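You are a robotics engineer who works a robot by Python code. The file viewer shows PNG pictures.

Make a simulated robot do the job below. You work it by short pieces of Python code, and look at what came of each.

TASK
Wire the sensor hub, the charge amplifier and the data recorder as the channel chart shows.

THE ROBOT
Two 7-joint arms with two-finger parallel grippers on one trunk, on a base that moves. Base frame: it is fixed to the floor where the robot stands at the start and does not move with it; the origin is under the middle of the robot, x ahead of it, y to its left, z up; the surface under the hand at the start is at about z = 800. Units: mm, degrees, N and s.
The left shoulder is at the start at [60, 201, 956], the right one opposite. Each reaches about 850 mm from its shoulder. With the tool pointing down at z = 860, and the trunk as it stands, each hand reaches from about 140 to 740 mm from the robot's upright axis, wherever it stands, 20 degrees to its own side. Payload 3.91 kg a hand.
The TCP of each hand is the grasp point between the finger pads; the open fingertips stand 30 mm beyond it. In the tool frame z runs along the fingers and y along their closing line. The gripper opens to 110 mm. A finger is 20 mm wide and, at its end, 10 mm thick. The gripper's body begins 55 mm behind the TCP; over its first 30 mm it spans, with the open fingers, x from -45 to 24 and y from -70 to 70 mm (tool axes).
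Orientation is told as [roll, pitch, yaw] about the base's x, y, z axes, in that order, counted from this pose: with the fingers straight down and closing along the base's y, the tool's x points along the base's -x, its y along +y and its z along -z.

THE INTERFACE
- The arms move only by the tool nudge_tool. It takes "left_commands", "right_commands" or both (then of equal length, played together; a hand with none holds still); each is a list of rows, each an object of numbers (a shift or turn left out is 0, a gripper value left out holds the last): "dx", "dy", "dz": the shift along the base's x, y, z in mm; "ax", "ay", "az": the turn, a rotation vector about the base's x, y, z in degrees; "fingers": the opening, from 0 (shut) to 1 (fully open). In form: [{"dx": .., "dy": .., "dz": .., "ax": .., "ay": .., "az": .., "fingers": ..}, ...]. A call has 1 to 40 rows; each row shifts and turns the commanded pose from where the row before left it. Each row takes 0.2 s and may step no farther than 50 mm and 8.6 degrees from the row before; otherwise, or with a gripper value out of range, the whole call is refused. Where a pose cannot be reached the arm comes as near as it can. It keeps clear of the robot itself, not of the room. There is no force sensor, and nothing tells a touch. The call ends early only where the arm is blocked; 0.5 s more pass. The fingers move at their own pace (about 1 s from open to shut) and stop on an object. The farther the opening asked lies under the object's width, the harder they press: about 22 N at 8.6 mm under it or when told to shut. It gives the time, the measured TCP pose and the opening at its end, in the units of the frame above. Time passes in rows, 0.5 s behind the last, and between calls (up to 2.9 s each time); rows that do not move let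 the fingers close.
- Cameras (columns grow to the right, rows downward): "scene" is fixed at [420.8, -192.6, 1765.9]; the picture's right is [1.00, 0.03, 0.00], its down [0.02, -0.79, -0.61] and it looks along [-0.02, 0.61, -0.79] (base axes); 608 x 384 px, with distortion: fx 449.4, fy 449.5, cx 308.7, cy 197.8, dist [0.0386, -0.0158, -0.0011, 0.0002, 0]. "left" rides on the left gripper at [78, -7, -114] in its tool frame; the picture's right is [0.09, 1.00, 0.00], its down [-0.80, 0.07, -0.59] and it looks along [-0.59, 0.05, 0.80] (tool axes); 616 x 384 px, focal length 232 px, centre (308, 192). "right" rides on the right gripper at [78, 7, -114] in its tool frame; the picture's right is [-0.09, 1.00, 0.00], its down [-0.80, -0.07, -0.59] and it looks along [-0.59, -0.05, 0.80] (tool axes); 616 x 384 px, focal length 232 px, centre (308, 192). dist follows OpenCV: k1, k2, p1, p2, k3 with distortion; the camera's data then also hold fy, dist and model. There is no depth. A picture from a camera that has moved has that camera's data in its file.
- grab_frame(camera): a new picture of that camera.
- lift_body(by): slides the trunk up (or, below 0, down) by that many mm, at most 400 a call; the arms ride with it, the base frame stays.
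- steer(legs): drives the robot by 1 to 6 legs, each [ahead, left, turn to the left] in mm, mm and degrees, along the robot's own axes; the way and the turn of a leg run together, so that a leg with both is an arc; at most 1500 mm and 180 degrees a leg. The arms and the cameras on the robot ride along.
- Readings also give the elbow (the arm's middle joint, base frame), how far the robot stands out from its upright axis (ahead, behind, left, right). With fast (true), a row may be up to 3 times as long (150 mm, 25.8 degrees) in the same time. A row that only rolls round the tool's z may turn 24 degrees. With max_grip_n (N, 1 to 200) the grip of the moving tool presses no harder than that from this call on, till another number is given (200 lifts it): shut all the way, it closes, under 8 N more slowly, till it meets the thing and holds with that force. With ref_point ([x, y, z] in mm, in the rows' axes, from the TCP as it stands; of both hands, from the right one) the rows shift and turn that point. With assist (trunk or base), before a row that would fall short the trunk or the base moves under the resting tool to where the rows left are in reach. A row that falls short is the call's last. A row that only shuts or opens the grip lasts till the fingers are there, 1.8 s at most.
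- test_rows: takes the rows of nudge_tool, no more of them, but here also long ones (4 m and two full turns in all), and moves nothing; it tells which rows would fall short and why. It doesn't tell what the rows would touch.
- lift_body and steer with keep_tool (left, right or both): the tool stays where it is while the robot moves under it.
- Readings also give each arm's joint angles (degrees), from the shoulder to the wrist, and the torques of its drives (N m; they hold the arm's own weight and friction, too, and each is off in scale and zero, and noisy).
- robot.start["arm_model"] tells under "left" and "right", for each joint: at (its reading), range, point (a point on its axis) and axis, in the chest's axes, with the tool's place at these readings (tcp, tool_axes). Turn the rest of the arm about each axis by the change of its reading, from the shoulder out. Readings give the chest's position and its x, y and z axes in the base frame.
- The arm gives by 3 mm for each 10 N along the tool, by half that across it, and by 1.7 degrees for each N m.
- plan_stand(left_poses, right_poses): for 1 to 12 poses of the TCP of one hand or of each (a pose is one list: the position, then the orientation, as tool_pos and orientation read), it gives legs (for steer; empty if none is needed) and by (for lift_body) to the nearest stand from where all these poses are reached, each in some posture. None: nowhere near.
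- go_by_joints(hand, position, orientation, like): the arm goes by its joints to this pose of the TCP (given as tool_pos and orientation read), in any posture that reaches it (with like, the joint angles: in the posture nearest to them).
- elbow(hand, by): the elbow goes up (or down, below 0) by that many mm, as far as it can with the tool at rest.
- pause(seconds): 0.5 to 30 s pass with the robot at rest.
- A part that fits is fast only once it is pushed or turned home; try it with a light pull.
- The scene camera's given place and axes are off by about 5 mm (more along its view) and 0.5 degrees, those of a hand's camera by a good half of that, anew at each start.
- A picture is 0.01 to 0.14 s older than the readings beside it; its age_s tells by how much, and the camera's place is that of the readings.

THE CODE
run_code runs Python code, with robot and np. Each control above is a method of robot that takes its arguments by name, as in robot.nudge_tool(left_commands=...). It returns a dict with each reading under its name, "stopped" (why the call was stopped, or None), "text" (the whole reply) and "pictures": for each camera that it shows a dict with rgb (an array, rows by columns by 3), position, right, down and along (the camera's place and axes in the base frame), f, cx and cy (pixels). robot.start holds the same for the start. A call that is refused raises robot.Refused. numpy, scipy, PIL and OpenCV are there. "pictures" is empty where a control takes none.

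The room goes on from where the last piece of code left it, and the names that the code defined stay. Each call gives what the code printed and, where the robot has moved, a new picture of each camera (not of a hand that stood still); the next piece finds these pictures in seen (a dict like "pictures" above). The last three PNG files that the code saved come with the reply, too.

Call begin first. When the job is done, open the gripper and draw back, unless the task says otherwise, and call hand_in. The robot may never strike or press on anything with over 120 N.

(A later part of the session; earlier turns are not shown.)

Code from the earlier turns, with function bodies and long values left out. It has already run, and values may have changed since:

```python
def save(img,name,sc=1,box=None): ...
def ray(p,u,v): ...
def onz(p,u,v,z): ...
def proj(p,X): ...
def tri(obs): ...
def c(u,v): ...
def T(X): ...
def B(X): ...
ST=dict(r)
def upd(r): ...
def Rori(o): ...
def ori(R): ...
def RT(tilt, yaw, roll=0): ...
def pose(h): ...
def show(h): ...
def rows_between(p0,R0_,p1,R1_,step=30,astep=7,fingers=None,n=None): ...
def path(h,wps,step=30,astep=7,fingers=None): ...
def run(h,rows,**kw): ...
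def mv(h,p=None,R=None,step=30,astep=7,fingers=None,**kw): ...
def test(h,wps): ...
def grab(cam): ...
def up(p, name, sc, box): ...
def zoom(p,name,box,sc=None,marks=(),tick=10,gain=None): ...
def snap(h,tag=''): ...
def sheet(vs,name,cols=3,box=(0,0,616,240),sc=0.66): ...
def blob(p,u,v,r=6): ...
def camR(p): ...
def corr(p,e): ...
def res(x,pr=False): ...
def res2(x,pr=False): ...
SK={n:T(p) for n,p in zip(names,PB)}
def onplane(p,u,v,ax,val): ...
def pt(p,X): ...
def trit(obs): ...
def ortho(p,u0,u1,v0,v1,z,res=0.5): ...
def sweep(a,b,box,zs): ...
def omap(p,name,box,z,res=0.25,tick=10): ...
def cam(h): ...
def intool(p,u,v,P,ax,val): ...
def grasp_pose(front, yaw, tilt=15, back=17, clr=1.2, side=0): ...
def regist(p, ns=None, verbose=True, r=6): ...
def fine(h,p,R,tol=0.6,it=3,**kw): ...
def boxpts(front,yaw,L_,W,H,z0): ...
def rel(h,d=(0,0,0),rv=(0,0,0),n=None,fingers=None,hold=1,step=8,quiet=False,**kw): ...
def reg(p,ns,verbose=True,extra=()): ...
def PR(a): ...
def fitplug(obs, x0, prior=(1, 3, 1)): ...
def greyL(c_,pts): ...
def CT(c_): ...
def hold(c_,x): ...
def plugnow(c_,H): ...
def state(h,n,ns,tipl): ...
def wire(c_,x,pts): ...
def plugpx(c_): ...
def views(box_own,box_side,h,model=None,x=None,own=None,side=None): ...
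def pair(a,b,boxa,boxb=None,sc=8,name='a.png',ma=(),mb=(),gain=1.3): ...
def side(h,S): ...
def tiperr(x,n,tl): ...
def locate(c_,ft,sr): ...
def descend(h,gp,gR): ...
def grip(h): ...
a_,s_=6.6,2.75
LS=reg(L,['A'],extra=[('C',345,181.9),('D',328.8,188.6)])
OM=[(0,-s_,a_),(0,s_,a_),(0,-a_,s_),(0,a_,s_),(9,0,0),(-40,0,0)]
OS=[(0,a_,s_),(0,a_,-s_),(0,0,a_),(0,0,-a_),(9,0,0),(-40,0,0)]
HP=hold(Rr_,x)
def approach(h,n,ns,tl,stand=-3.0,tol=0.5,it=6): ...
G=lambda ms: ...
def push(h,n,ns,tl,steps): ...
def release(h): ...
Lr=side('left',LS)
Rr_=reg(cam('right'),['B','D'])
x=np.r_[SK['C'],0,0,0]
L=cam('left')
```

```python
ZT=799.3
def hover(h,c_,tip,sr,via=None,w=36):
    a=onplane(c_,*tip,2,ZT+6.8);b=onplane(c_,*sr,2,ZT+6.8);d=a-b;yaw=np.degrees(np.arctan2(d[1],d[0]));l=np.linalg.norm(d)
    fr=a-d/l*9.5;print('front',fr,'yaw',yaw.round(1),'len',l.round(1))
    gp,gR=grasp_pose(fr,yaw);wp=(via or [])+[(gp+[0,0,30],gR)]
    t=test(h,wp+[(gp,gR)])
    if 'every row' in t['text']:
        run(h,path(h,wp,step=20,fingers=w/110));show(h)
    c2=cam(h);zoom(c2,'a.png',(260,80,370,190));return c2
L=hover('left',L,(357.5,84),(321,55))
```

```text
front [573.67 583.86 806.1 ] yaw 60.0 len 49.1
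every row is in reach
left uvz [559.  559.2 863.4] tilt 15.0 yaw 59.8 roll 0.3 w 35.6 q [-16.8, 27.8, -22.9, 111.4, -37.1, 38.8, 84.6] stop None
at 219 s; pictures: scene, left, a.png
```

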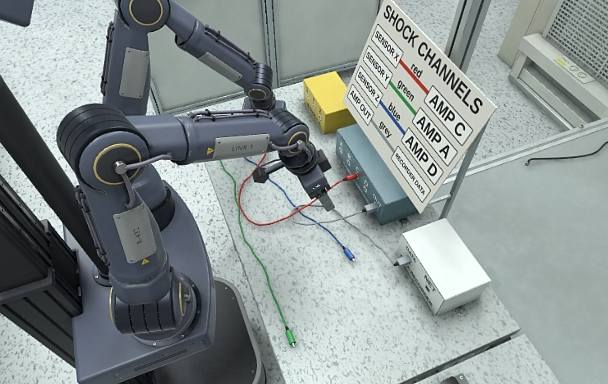

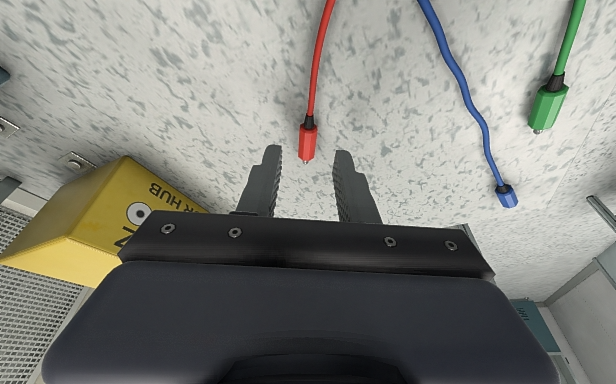

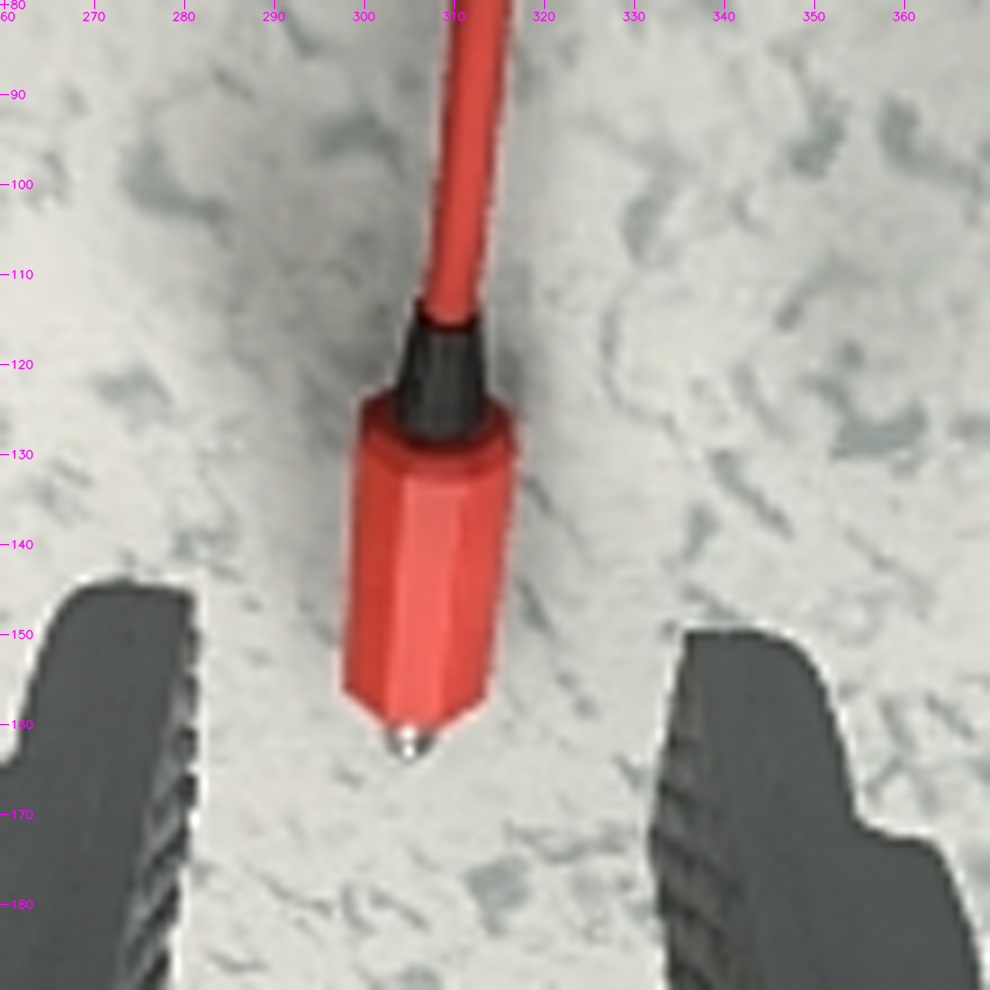

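```python
def locate(c_,ft,sr):
    a=onplane(c_,*ft,2,ZT+13.4);b=onplane(c_,*sr,2,ZT+6.8);d=a-b
    yaw=np.degrees(np.arctan2(d[1],d[0]));print('front',a,'rear',b,'len',np.hypot(d[0],d[1]).round(1),'yaw',yaw.round(1));return a,yaw
def descend(h,gp,gR):
    mv(h,gp+[0,0,8],gR,step=9,astep=3)
    d=gp-pose(h)[0];d[:2]*=0.5;rel(h,d,step=3)
    e=gp[2]-pose(h)[0][2]
    if e<-1.2: rel(h,(0,0,0.6*e),n=1)
fr,yaw=locate(L,(305.2,160.3),(309.3,113.5))
gp,gR=grasp_pose(fr,yaw,back=17,clr=1.4);print(gp)
descend('left',gp,gR)
La=cam('left');grip('left');Lb=cam('left');GZ=pose('left')[0][2]
rel('left',(0,0,40),step=10);Lc=cam('left')
pair(Lb,Lc,(275,125,345,205))
```

```text
front [572.93 585.24 812.7 ] rear [552.85 550.29 806.1 ] len 40.3 yaw 60.1
[560.59 563.77 832.27]
left uvz [562.9 563.8 839.8] tilt 15.0 yaw 59.8 roll -0.1 w 35.6 q [-15.3, 31.0, -23.7, 111.9, -37.9, 34.0, 85.4] stop None
left uvz [562.  564.4 833.9] tilt 15.0 yaw 59.8 roll -0.1 w 35.6 q [-15.2, 31.9, -24.1, 112.3, -38.3, 32.7, 86.1] stop None
left uvz [560.1 563.5 831.9] tilt 15.0 yaw 59.8 roll -0.1 w 35.6 q [-15.1, 32.0, -24.1, 112.2, -38.3, 32.6, 86.0] stop None
left uvz [560.2 563.1 831.8] tilt 14.8 yaw 60.2 roll -0.0 w 12.7 q [-15.1, 32.1, -23.9, 112.0, -37.8, 33.1, 86.1] stop None
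left uvz [562.4 564.5 873.7] tilt 14.8 yaw 60.2 roll -0.0 w 12.7 q [-16.5, 26.4, -22.8, 110.5, -35.9, 40.3, 82.9] stop None
at 226 s; pictures: scene, left, a.png
```

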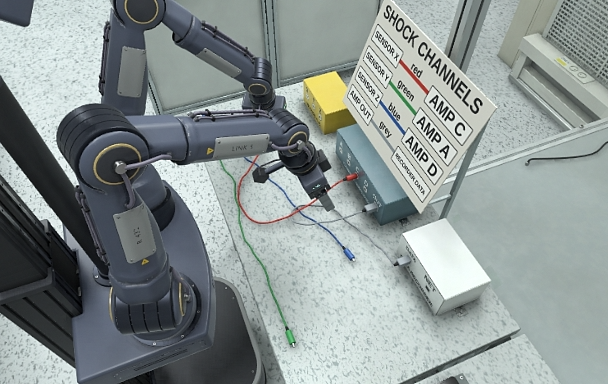

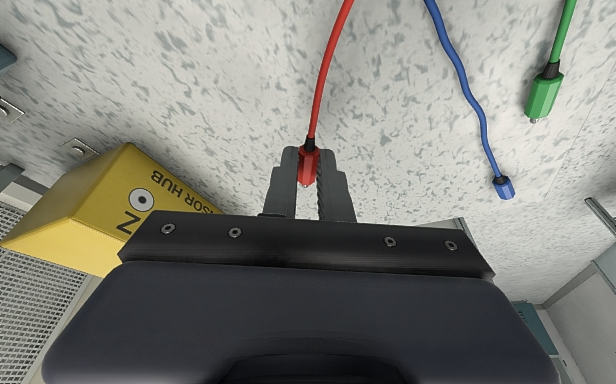

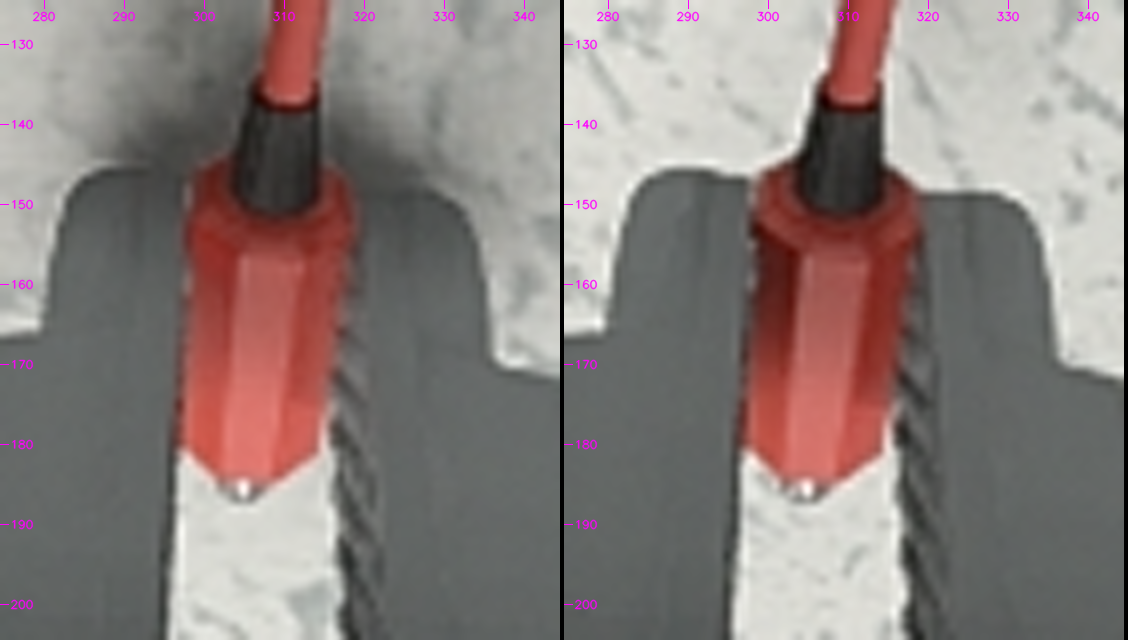

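```python
w=[((620,620,890),RT(15,25)),((668,655.3,869.7),RT(15,0))]
t=test('left',w)
if 'every row' in t['text']:
    run('left',path('left',w,step=15));show('left')
w=[((600,350,980),RT(35,45)),((650,510,920),RT(45,78)),((652,555,872),RT(45,78))]
t=test('right',w)
if 'every row' in t['text']:
    run('right',path('right',w,step=20,fingers=75/110));show('right')
L=cam('left');R=cam('right');regist(L,['X','Y','Z','A']);regist(R,['X','Y','Z'])
zoom(L,'a.png',(280,125,340,215),gain=1.3);zoom(R,'b.png',(245,150,340,210),gain=1.3);
```

```text
every row is in reach
left uvz [668.4 656.3 867.5] tilt 15.3 yaw -0.3 roll -0.6 w 12.7 q [20.6, 34.0, 3.6, 85.4, -22.9, 41.7, -6.1] stop None
every row is in reach
right uvz [653.2 556.1 872.5] tilt 45.2 yaw 78.1 roll 0.1 w 74.9 q [-31.0, 71.0, 9.7, 60.9, 14.1, 28.3, -58.8] stop None
   X [301.62 202.86  40.41   0.63   0.96]
   Y [242.17 198.61  41.86   0.59   1.  ]
   Z [174.26 188.87   1.64  -6.65  -4.38]
   X [274.55 180.05   6.5    0.27   0.26]
   Y [253.37 176.1   27.14   1.54   5.64]
   Z [216.04 155.98  42.11   0.07   0.39]
at 233 s; pictures: scene, right, left, a.png, b.png
```

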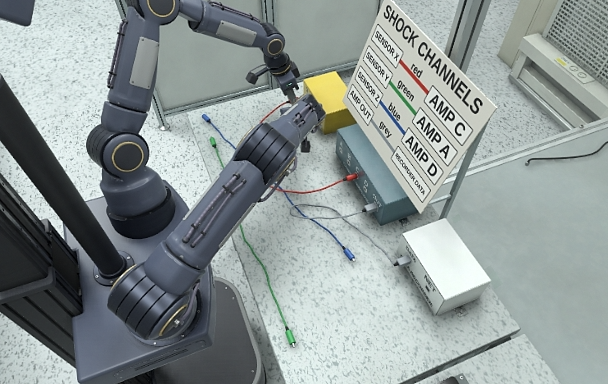

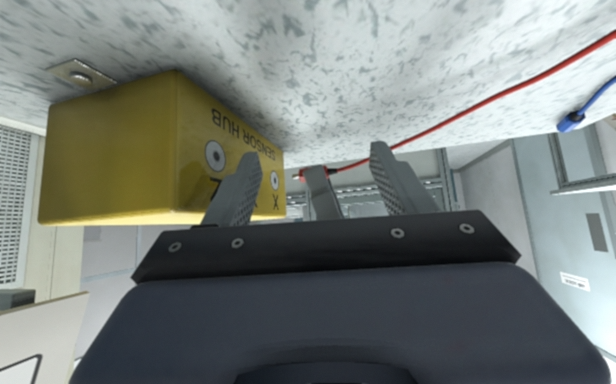

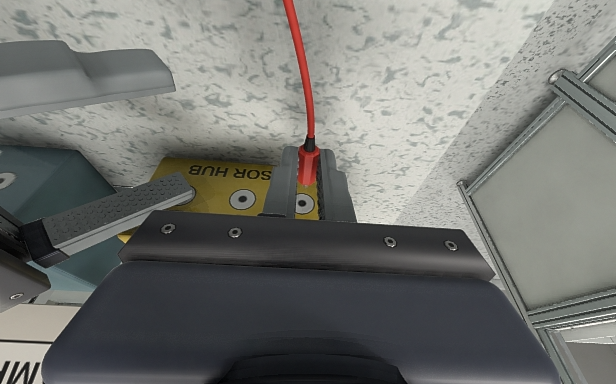

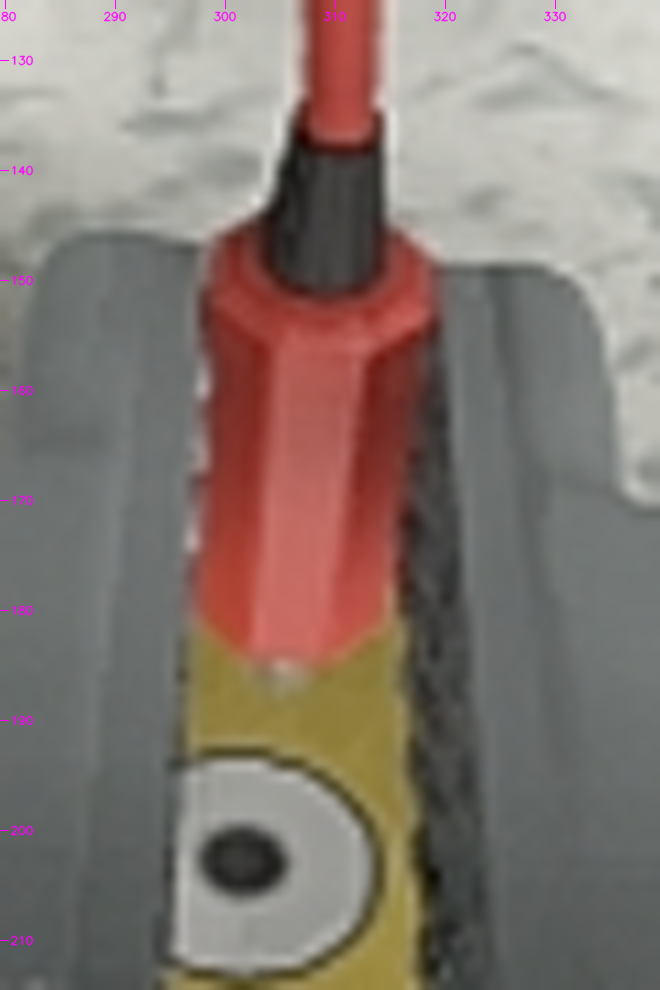

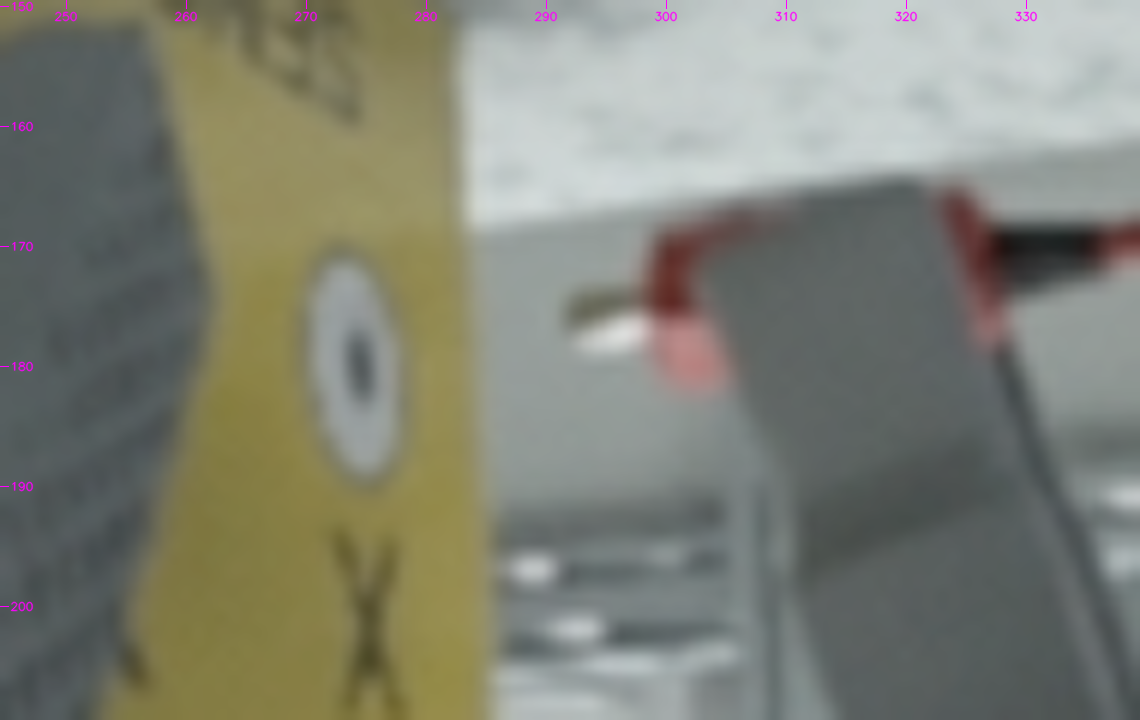

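```python
def octobs(c_,pts):
    m=[(0,-s_,a_),(0,s_,a_),(-28,-s_,a_),(-28,s_,a_),(0,-a_,s_),(0,a_,s_),(-40,0,0)]
    return [(c_,a,b) for a,b in zip(m,pts)]
Lr=reg(L,['X','Y']);RS=reg(R,['Z'],extra=[('X',274.3,180.1)])
obs=octobs(Lr,[(302,184.3),(308.7,184.8),(304.5,156),(312.7,156.8),(296.9,180.3),(315,181.5),(310.3,135.3)])+[(RS,(0,-a_,s_),(298.3,176)),(RS,(0,-a_,-s_),(298.3,171)),(RS,(9,0,0),(291.7,176.6)),(RS,(-40,0,0),(336,170))]
x=fitplug(obs,[693,657,842,0,0,0],prior=(3,3,1));HP=hold(Lr,x);print(tiperr(x,'X',9))
OSr=[(a,-b,c_) for a,b,c_ in OS]
pair(Lr,RS,(285,128,335,212),(265,158,340,198),ma=G(wire(Lr,x,OM)),mb=G(wire(RS,x,OSr)),sc=9,name='b.png')
rel('right',(-3,-22,0));RS=reg(cam('right'),['X','Z'])
Lr,x,e=approach('left','X',['Y','Z'],9,tol=0.65)
Rr_=side('right',RS);pair(Lr,Rr_,(285,128,335,212),(265,158,340,198),ma=G(wire(Lr,x,OM)),mb=G(wire(Rr_,x,OSr)),sc=9)
```

```text
reg ['X', 'Y'] [-0.43 -0.65  0.11  0.05 -0.03  0.02] res px 0.01
reg ['Z', 'X'] [-0.04 -0.18 -0.03  0.03  0.   -0.  ] res px 0.01
plug [690.88 656.87 841.32   1.12   0.78   0.19] res [-0.2  0.   0.5  0.2 -0.3  0.1  0.   0.1  0.2 -0.3 -0.4  0.1  0.2 -0.3
 -0.2  0.3 -0.6  0.2  0.2 -0.4  0.4 -0. ]
[-20.26   1.59  -2.33]
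right uvz [650.3 533.7 871.6] tilt 45.3 yaw 78.0 roll 0.1 w 74.9 q [-28.5, 68.2, 11.0, 66.2, 14.0, 26.5, -60.7] stop None
reg ['Z'] [-0.47 -0.01 -0.15  0.   -0.04 -0.  ] res px 0.01
reg ['Y', 'Z'] [-0.55 -0.65  0.1   0.05 -0.03 -0.01] res px 0.03
front-socket [-29.26   1.43  -2.45] tip-socket [-20.26   1.47  -2.33] roll,pitch,yaw [1.09 0.78 0.21]
reg ['Y', 'Z'] [ 0.51 -0.89  0.05  0.06  0.03 -0.01] res px 0.03
front-socket [-20.2   -0.96  -1.2 ] tip-socket [-11.2   -0.93  -1.07] roll,pitch,yaw [1.13 0.84 0.19]
reg ['Y', 'Z'] [ 0.02  0.51  1.04 -0.04  0.05 -0.01] res px 0.04
front-socket [-11.72  -0.72  -0.12] tip-socket [-2.72 -0.7  -0.01] roll,pitch,yaw [1.05 0.74 0.13]
reg ['Y', 'Z'] [-0.16 -1.55 -0.15  0.09 -0.02  0.01] res px 0.02
front-socket [-11.8    0.61  -0.22] tip-socket [-2.8   0.64 -0.09] roll,pitch,yaw [1.14 0.82 0.18]
at 237 s; pictures: scene, right, left, b.png, a.png
```

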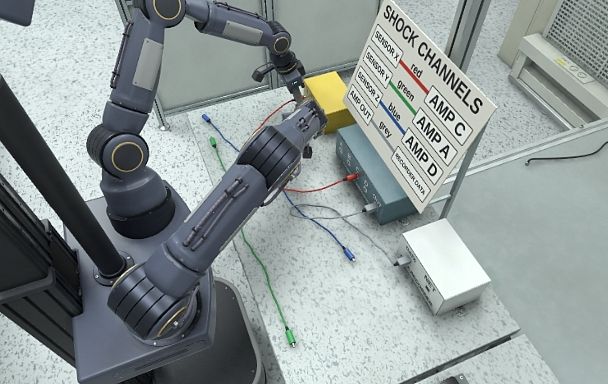

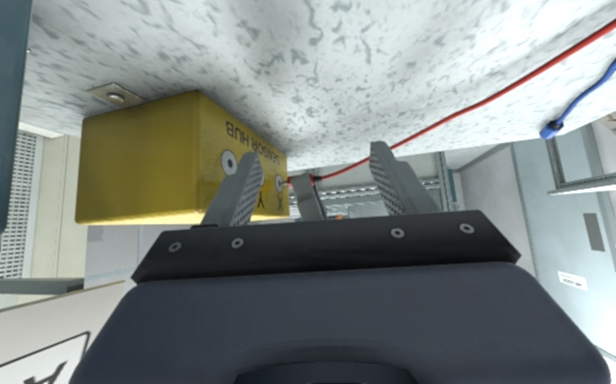

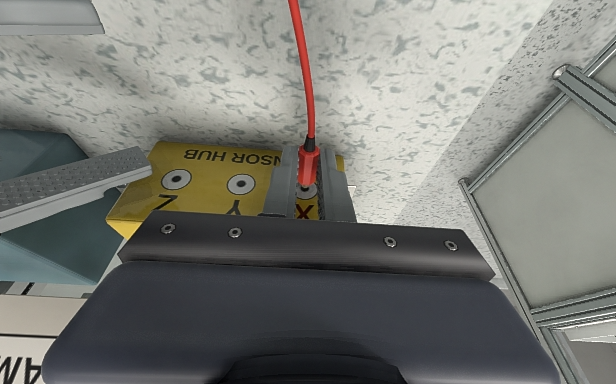

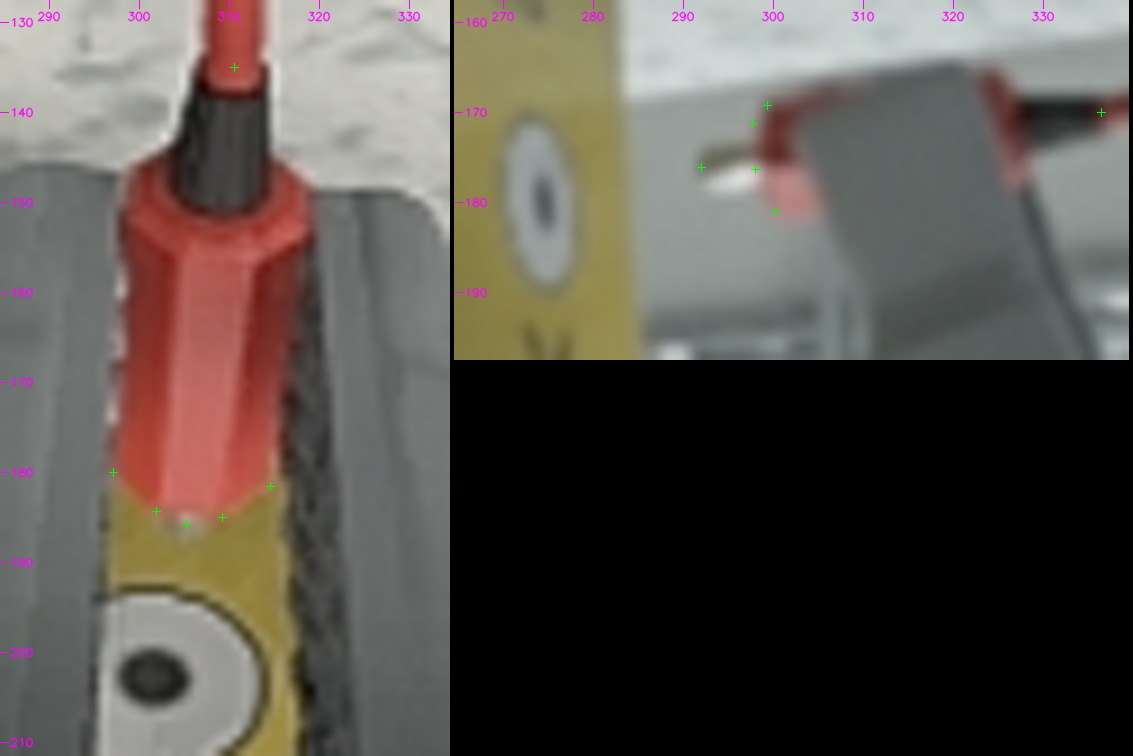

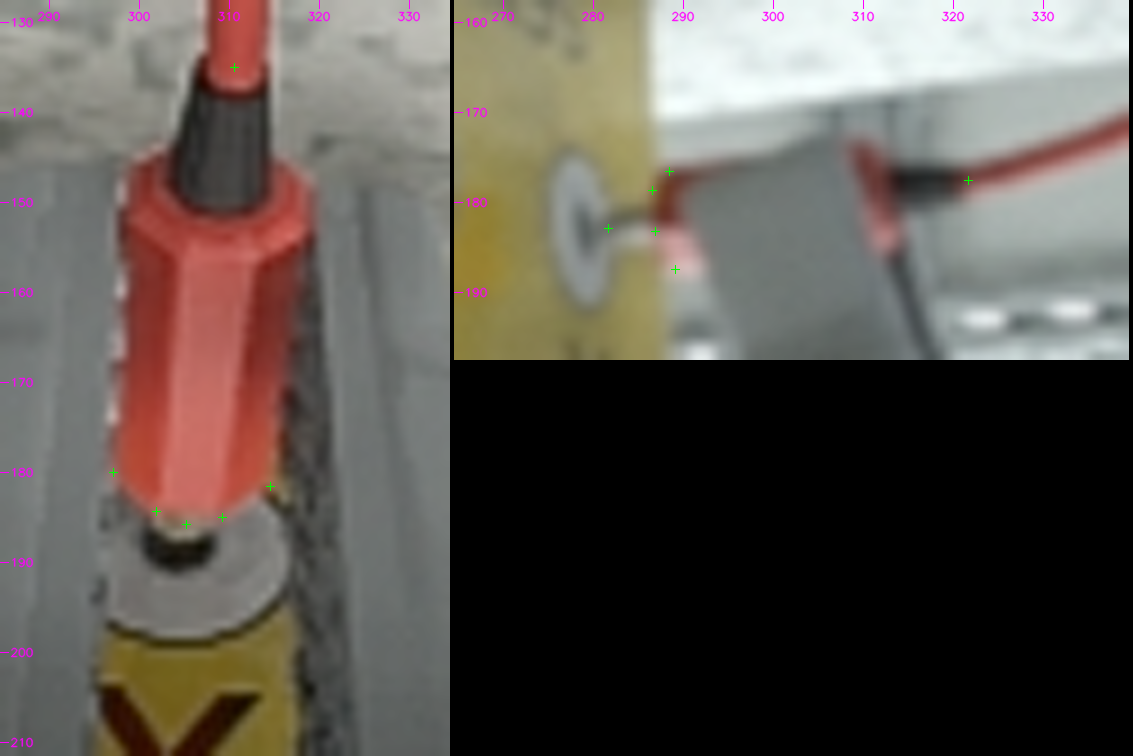

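```python
rel('left',(6.5,-0.1,0),n=4,hold=2)
Lr,x=state('left','X',['Y','Z'],9);print(ST['left_joint torques'])
if x[0]-SK['X'][0]>-7.8:
    Lr,x=push('left','X',['Y','Z'],9,(4,3,3,2))
Rr_=side('right',RS);pair(Lr,Rr_,(285,128,335,212),(265,158,340,198),ma=G(wire(Lr,x,OM)),mb=G(wire(Rr_,np.r_[SK['X'],0,0,0],OSr)),sc=9)
```

```text
left uvz [691.  654.2 870.3] tilt 15.2 yaw -0.2 roll -0.5 w 12.7 q [19.5, 36.9, 3.7, 79.8, -22.6, 44.6, -6.1] stop None
reg ['Y', 'Z'] [ 0.21 -0.19 -0.14  0.01  0.    0.01] res px 0.01
front-socket [-6.89  0.43 -0.28] tip-socket [ 2.11  0.46 -0.19] roll,pitch,yaw [1.08 0.55 0.16]
[-5.08, -14.36, 2.92, -5.1, -0.01, -0.94, 0.05]
cmd +4.0 front-socket [-4.86  0.41 -0.37] rpy [ 1.33  0.12 -0.  ] tq [-5.86, -0.06, -1.62] w 12.7
cmd +3.0 front-socket [-3.82  0.53 -0.18] rpy [ 1.34 -0.08 -0.02] tq [-7.07, -0.01, -2.29] w 12.7
cmd +3.0 front-socket [ 0.2   0.42 -0.28] rpy [ 1.31 -0.07  0.03] tq [-6.47, -0.14, -2.15] w 12.7
cmd +2.0 front-socket [ 0.1   0.47 -0.17] rpy [ 1.29 -0.25  0.11] tq [-7.55, -0.19, -2.98] w 12.7
at 242 s; pictures: scene, left, a.png
```

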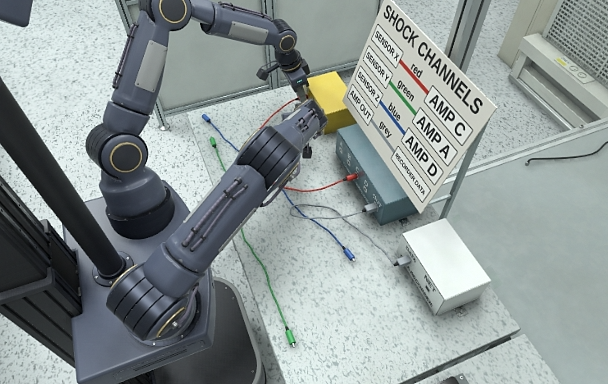

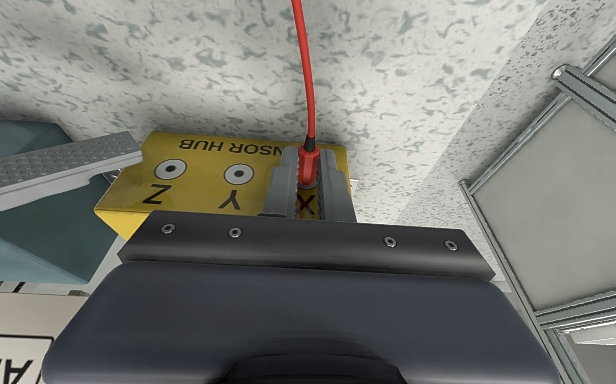

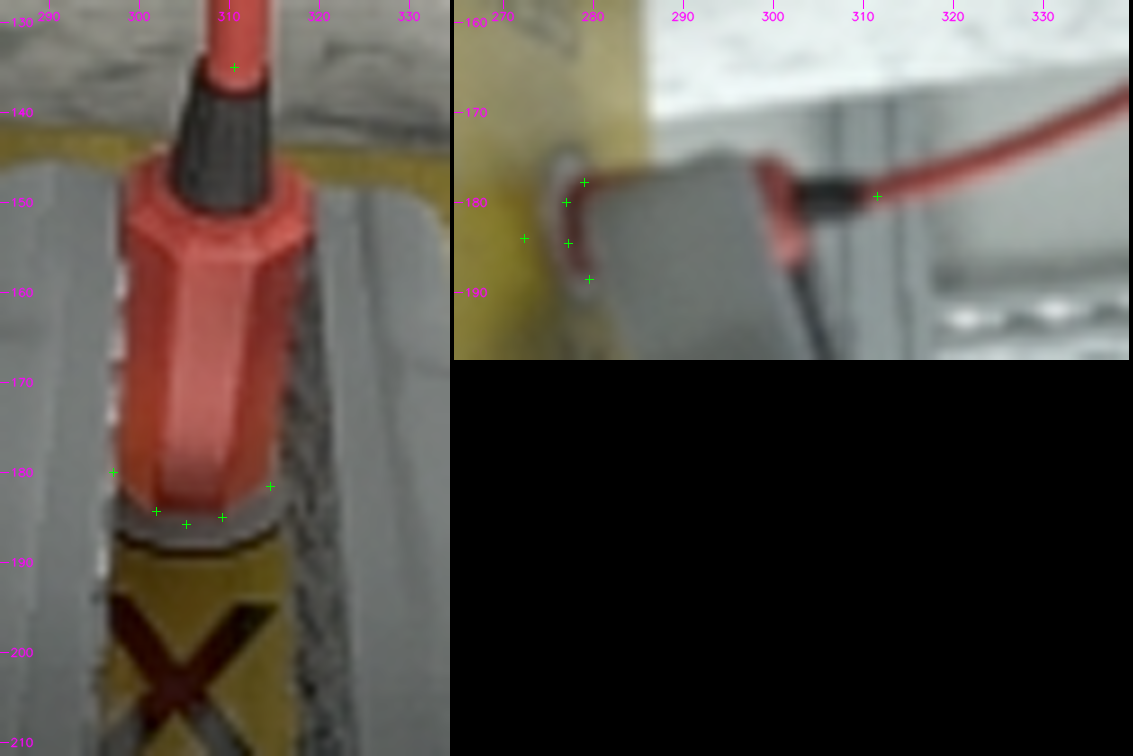

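```python
Lr,x=push('left','X',['Y','Z'],9,(1,-7,-2,4.5))
release('left')
Rr_=side('right',RS);Lr=reg(cam('left'),['Y','Z']);x=np.r_[SK['X'],0,0,0]
pair(Lr,Rr_,(280,100,340,180),(265,158,340,198),ma=G(wire(Lr,x,OM)),mb=G(wire(Rr_,x,OSr)),sc=9)
run('right',path('right',[((630,480,950),RT(40,70)),((580,250,1000),RT(15,10)),((570,130,960),RT(10,-20))],fingers=75/110));show('right')
run('left',path('left',[((640,650,960),RT(15,0)),((540,560,1000),RT(5,0))],fingers=75/110));show('left')
```

```text
cmd +1.0 front-socket [ 0.41  0.42 -0.35] rpy [ 1.28 -0.35  0.05] tq [-7.76, -0.1, -3.52] w 12.7
cmd -7.0 front-socket [ 0.31  0.42 -0.35] rpy [1.48 0.48 0.15] tq [-4.51, 0.03, -0.65] w 12.7
cmd -2.0 front-socket [ 0.44  0.28 -0.62] rpy [1.5  1.01 0.15] tq [-2.69, 0.08, 0.42] w 12.7
cmd +4.5 front-socket [ 0.11  0.44 -0.21] rpy [1.46 0.29 0.13] tq [-5.19, 0.04, -1.24] w 12.7
left uvz [697.7 654.1 869.1] tilt 15.0 yaw -0.3 roll -0.2 w 27.7 q [18.9, 38.1, 3.4, 78.0, -22.8, 45.2, -5.8] stop None
left uvz [689.5 654.5 910.6] tilt 15.1 yaw -0.3 roll -0.2 w 27.7 q [19.3, 33.3, 5.9, 78.5, -23.4, 49.9, -5.3] stop None
reg ['Y', 'Z'] [ 0.55 -0.18  0.34  0.01  0.06  0.03] res px 0.01
right uvz [571.2 128.6 959.8] tilt 10.0 yaw -20.1 roll -0.2 w 74.9 q [-60.4, 33.6, -58.1, 102.9, 4.5, 51.4, 24.2] stop None
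left uvz [ 537.1  562.1 1000.4] tilt 5.0 yaw 0.2 roll -0.0 w 75.1 q [8.7, 8.8, 8.6, 101.7, -23.5, 65.9, 8.4] stop None
at 255 s; pictures: scene, right, left, a.png
```

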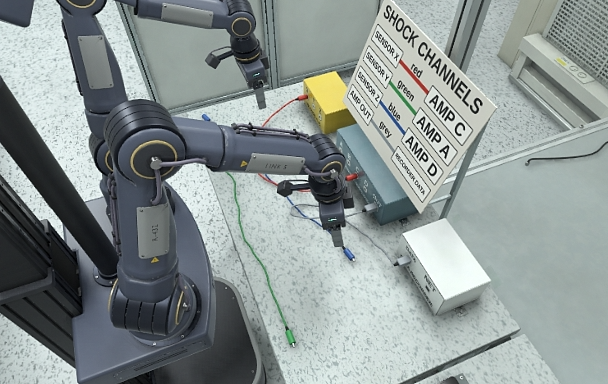

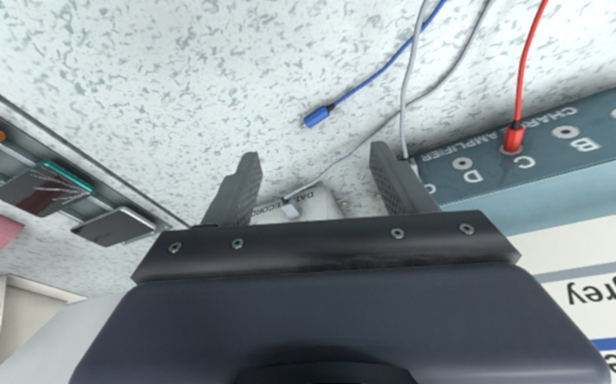

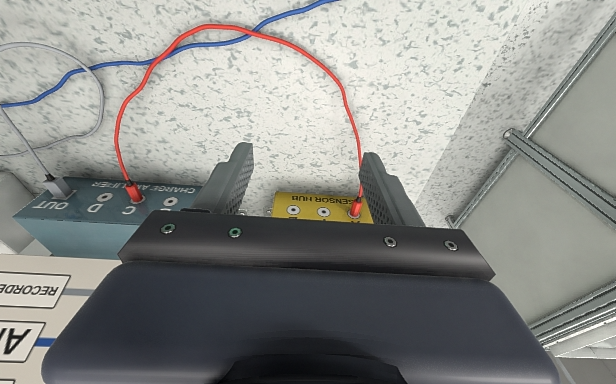

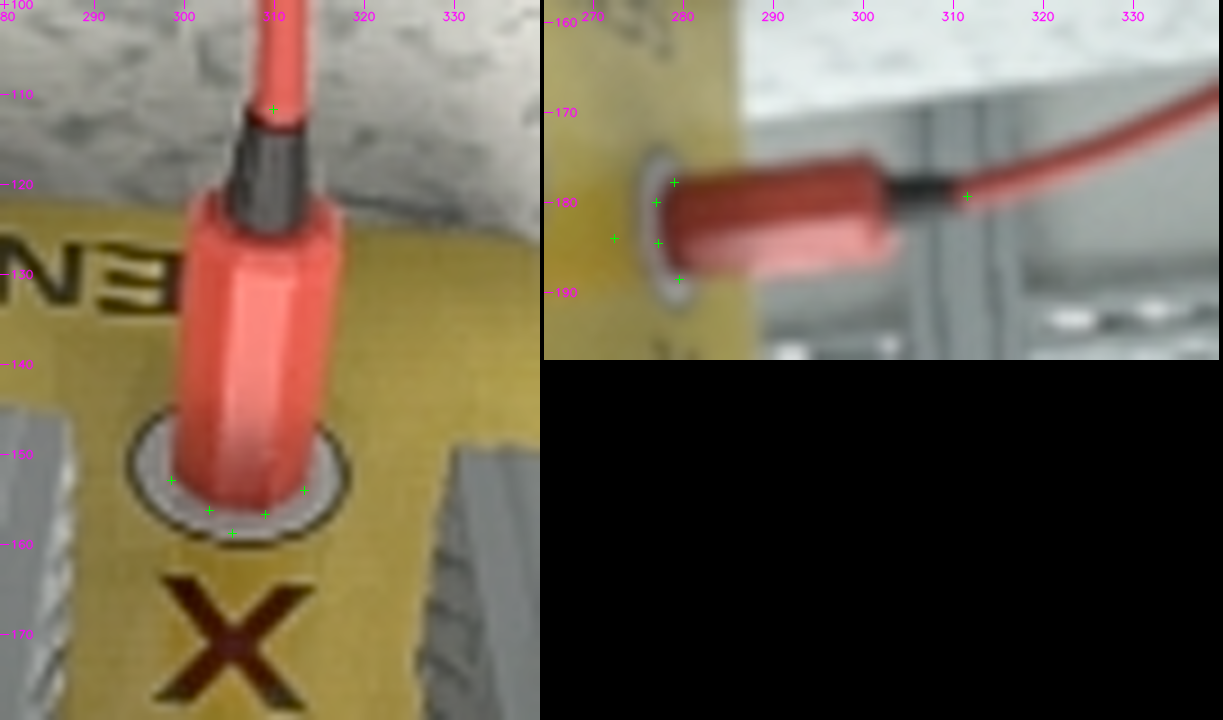

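```python
R=cam('right')
R=hover('right',R,(301,126),(334,106))
```

```text
front [611.64 107.02 806.1 ] yaw -81.5 len 45.8
every row is in reach
right uvz [606.9 130.4 860.9] tilt 15.2 yaw -81.7 roll 0.3 w 36.0 q [-55.9, 63.7, -65.4, 94.3, 25.0, 52.7, 74.1] stop None
at 257 s; pictures: scene, right, a.png
```

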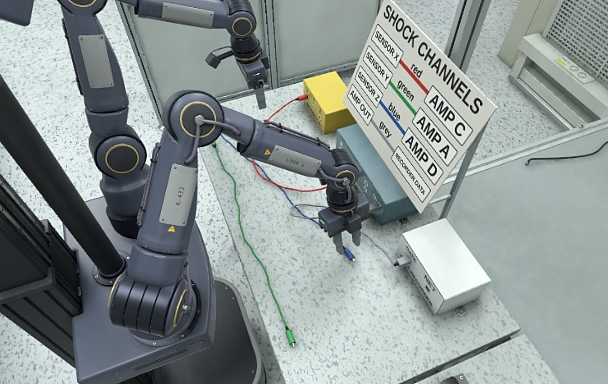

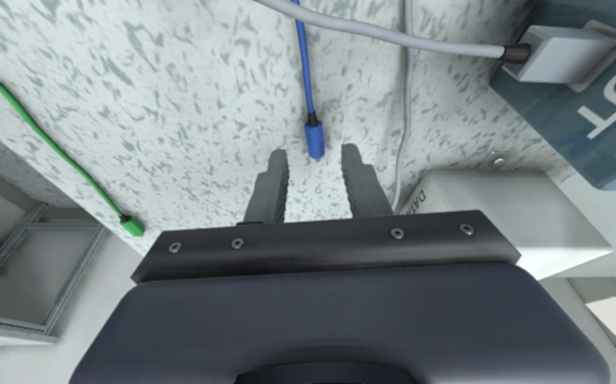

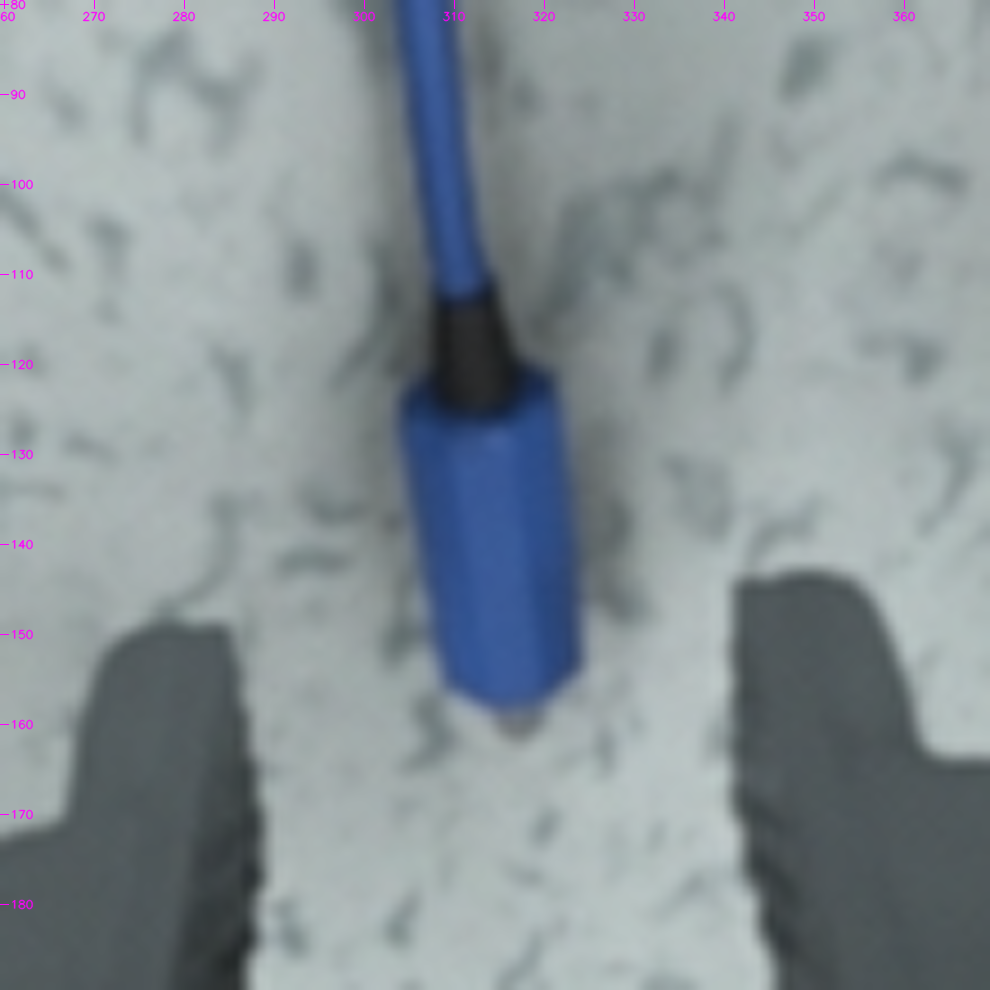

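```python
ZT=799.7
fr,yaw=locate(R,(316.2,158.3),(310.9,111))
gp,gR=grasp_pose(fr,yaw,back=17,clr=1.2);print(gp)
descend('right',gp,gR)
grip('right');Rb=cam('right');GZ=pose('right')[0][2]
rel('right',(0,0,12),step=5)
run('right',path('right',[((530,108,846),RT(15,-84)),((462,100,850),RT(15,-88))],step=10));show('right')
Rc=cam('right');pair(Rb,Rc,(280,125,350,205))
mv('left',(540,420,1000),RT(0,-10))
```

```text
front [612.03 106.38 813.1 ] rear [605.24 144.97 806.5 ] len 39.2 yaw -80.0
[607.74 130.77 832.47]
right uvz [608.4 130.9 842. ] tilt 15.2 yaw -80.1 roll -0.1 w 36.0 q [-54.2, 65.3, -63.2, 94.5, 25.7, 50.1, 72.8] stop None
right uvz [607.  132.  830.3] tilt 15.2 yaw -80.1 roll -0.2 w 36.3 q [-53.6, 66.2, -62.4, 94.8, 26.2, 48.8, 72.9] stop None
right uvz [607.  132.2 830.3] tilt 14.9 yaw -79.9 roll 0.0 w 12.7 q [-53.5, 66.0, -62.2, 94.8, 26.4, 48.7, 72.7] stop None
right uvz [607.1 131.5 842.8] tilt 15.0 yaw -79.9 roll -0.0 w 12.7 q [-54.5, 64.9, -63.2, 94.8, 25.6, 50.0, 72.9] stop None
right uvz [462.1 101.  850.9] tilt 14.9 yaw -87.6 roll -0.3 w 12.7 q [-70.8, 54.8, -70.6, 124.7, 25.5, 39.7, 75.4] stop None
left uvz [542.7 417.6 998.8] tilt -0.1 yaw -9.8 roll 0.3 w 75.1 q [-6.7, 20.2, 16.0, 97.8, -25.4, 72.6, 22.4] stop None
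at 268 s; pictures: scene, right, left, a.png
```

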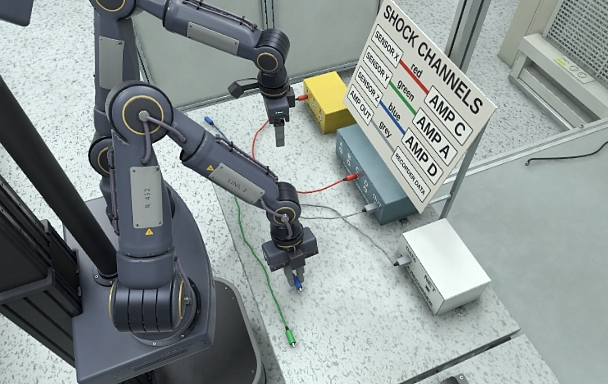

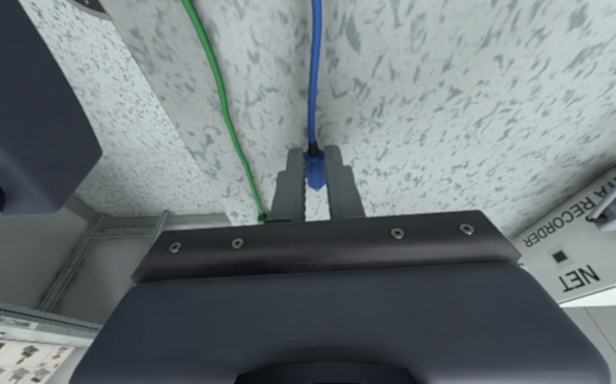

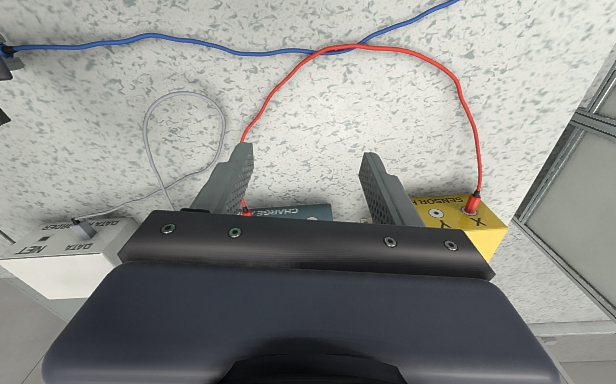

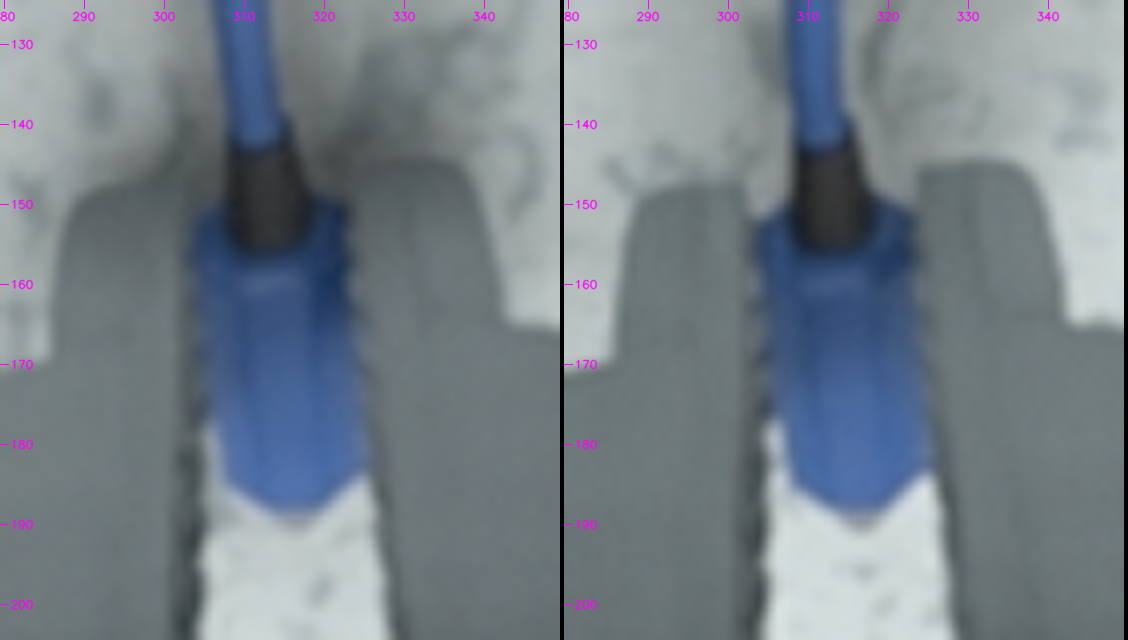

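```python
mv('right',(445,78,852),None,step=8)
La=cam('left')
mv('left',(560,600,1020),RT(25,-50))
zc=844.4+(GZ-806.5)
w=[((450,130,950),RT(15,-80)),((480,220,1020),RT(15,-45)),((560,265,990),RT(15,-10)),((620,262,920),RT(15,0)),((668,260.3,zc+1),RT(15,0))]
t=test('right',w)
if 'every row' in t['text']:
    run('right',path('right',w,step=20));show('right')
save(La['rgb'],'a.png',1.5)
```

```text
right uvz [445.9  76.9 851.6] tilt 14.9 yaw -87.7 roll -0.4 w 12.7 q [-70.4, 51.9, -73.1, 128.9, 23.8, 36.7, 72.5] stop None
left uvz [ 557.4  601.8 1019. ] tilt 25.5 yaw -50.6 roll 0.1 w 75.1 q [27.7, 6.9, 10.2, 97.1, 4.2, 60.8, -72.3] stop None
every row is in reach
right uvz [671.8 260.3 869.1] tilt 14.8 yaw -0.3 roll 0.3 w 12.7 q [-47.8, 56.7, -39.3, 83.4, 12.4, 41.4, 13.7] stop None
at 277 s; pictures: scene, right, left, a.png
```

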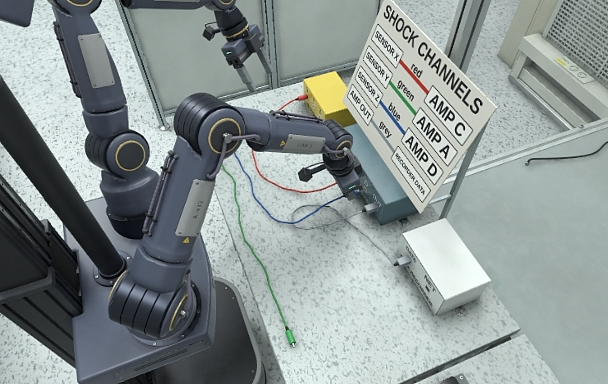

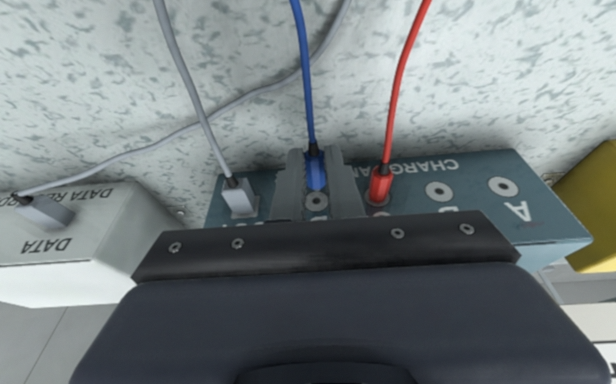

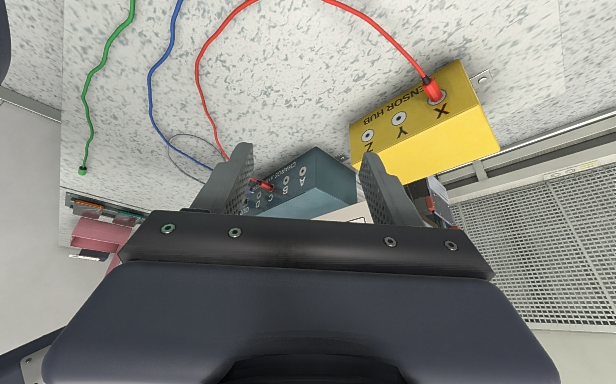

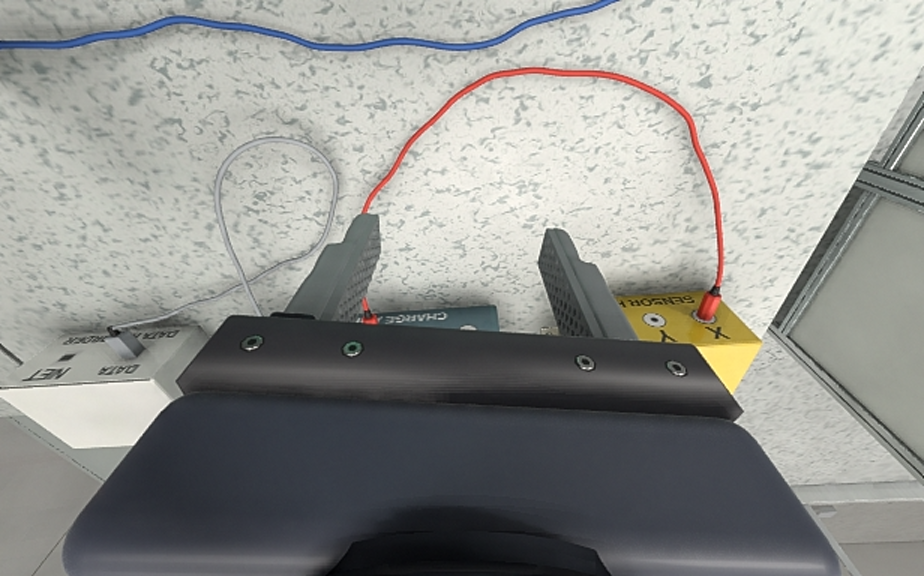

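```python
w=[((645,470,950),RT(35,-78)),((652,420,897),RT(35,-78))]
t=test('left',w)
if 'every row' in t['text']:
    run('left',path('left',w,step=20,fingers=75/110));show('left')
L=cam('left');R=cam('right');regist(L,['A','B','D']);regist(R,['A','B','D'])
zoom(R,'a.png',(285,125,345,215),gain=1.3);zoom(L,'b.png',(280,150,375,210),gain=1.3);
```

```text
every row is in reach
left uvz [652.9 417.2 898. ] tilt 34.8 yaw -77.9 roll -0.5 w 75.1 q [16.9, 38.5, 20.2, 89.1, 2.5, 47.7, -82.1] stop None
   A [390.84 136.34  30.89  -0.08  -0.16]
   B [359.97 162.41  10.38  -0.12  -0.53]
   D [333.16 188.82 255.8    8.19  -4.05]
   A [503.07 185.93  42.64  -1.38   0.14]
   B [438.92 191.05  40.78  -1.44   0.28]
   D [316.   200.56  36.3   -1.48   0.44]
at 280 s; pictures: scene, left, a.png, b.png
```

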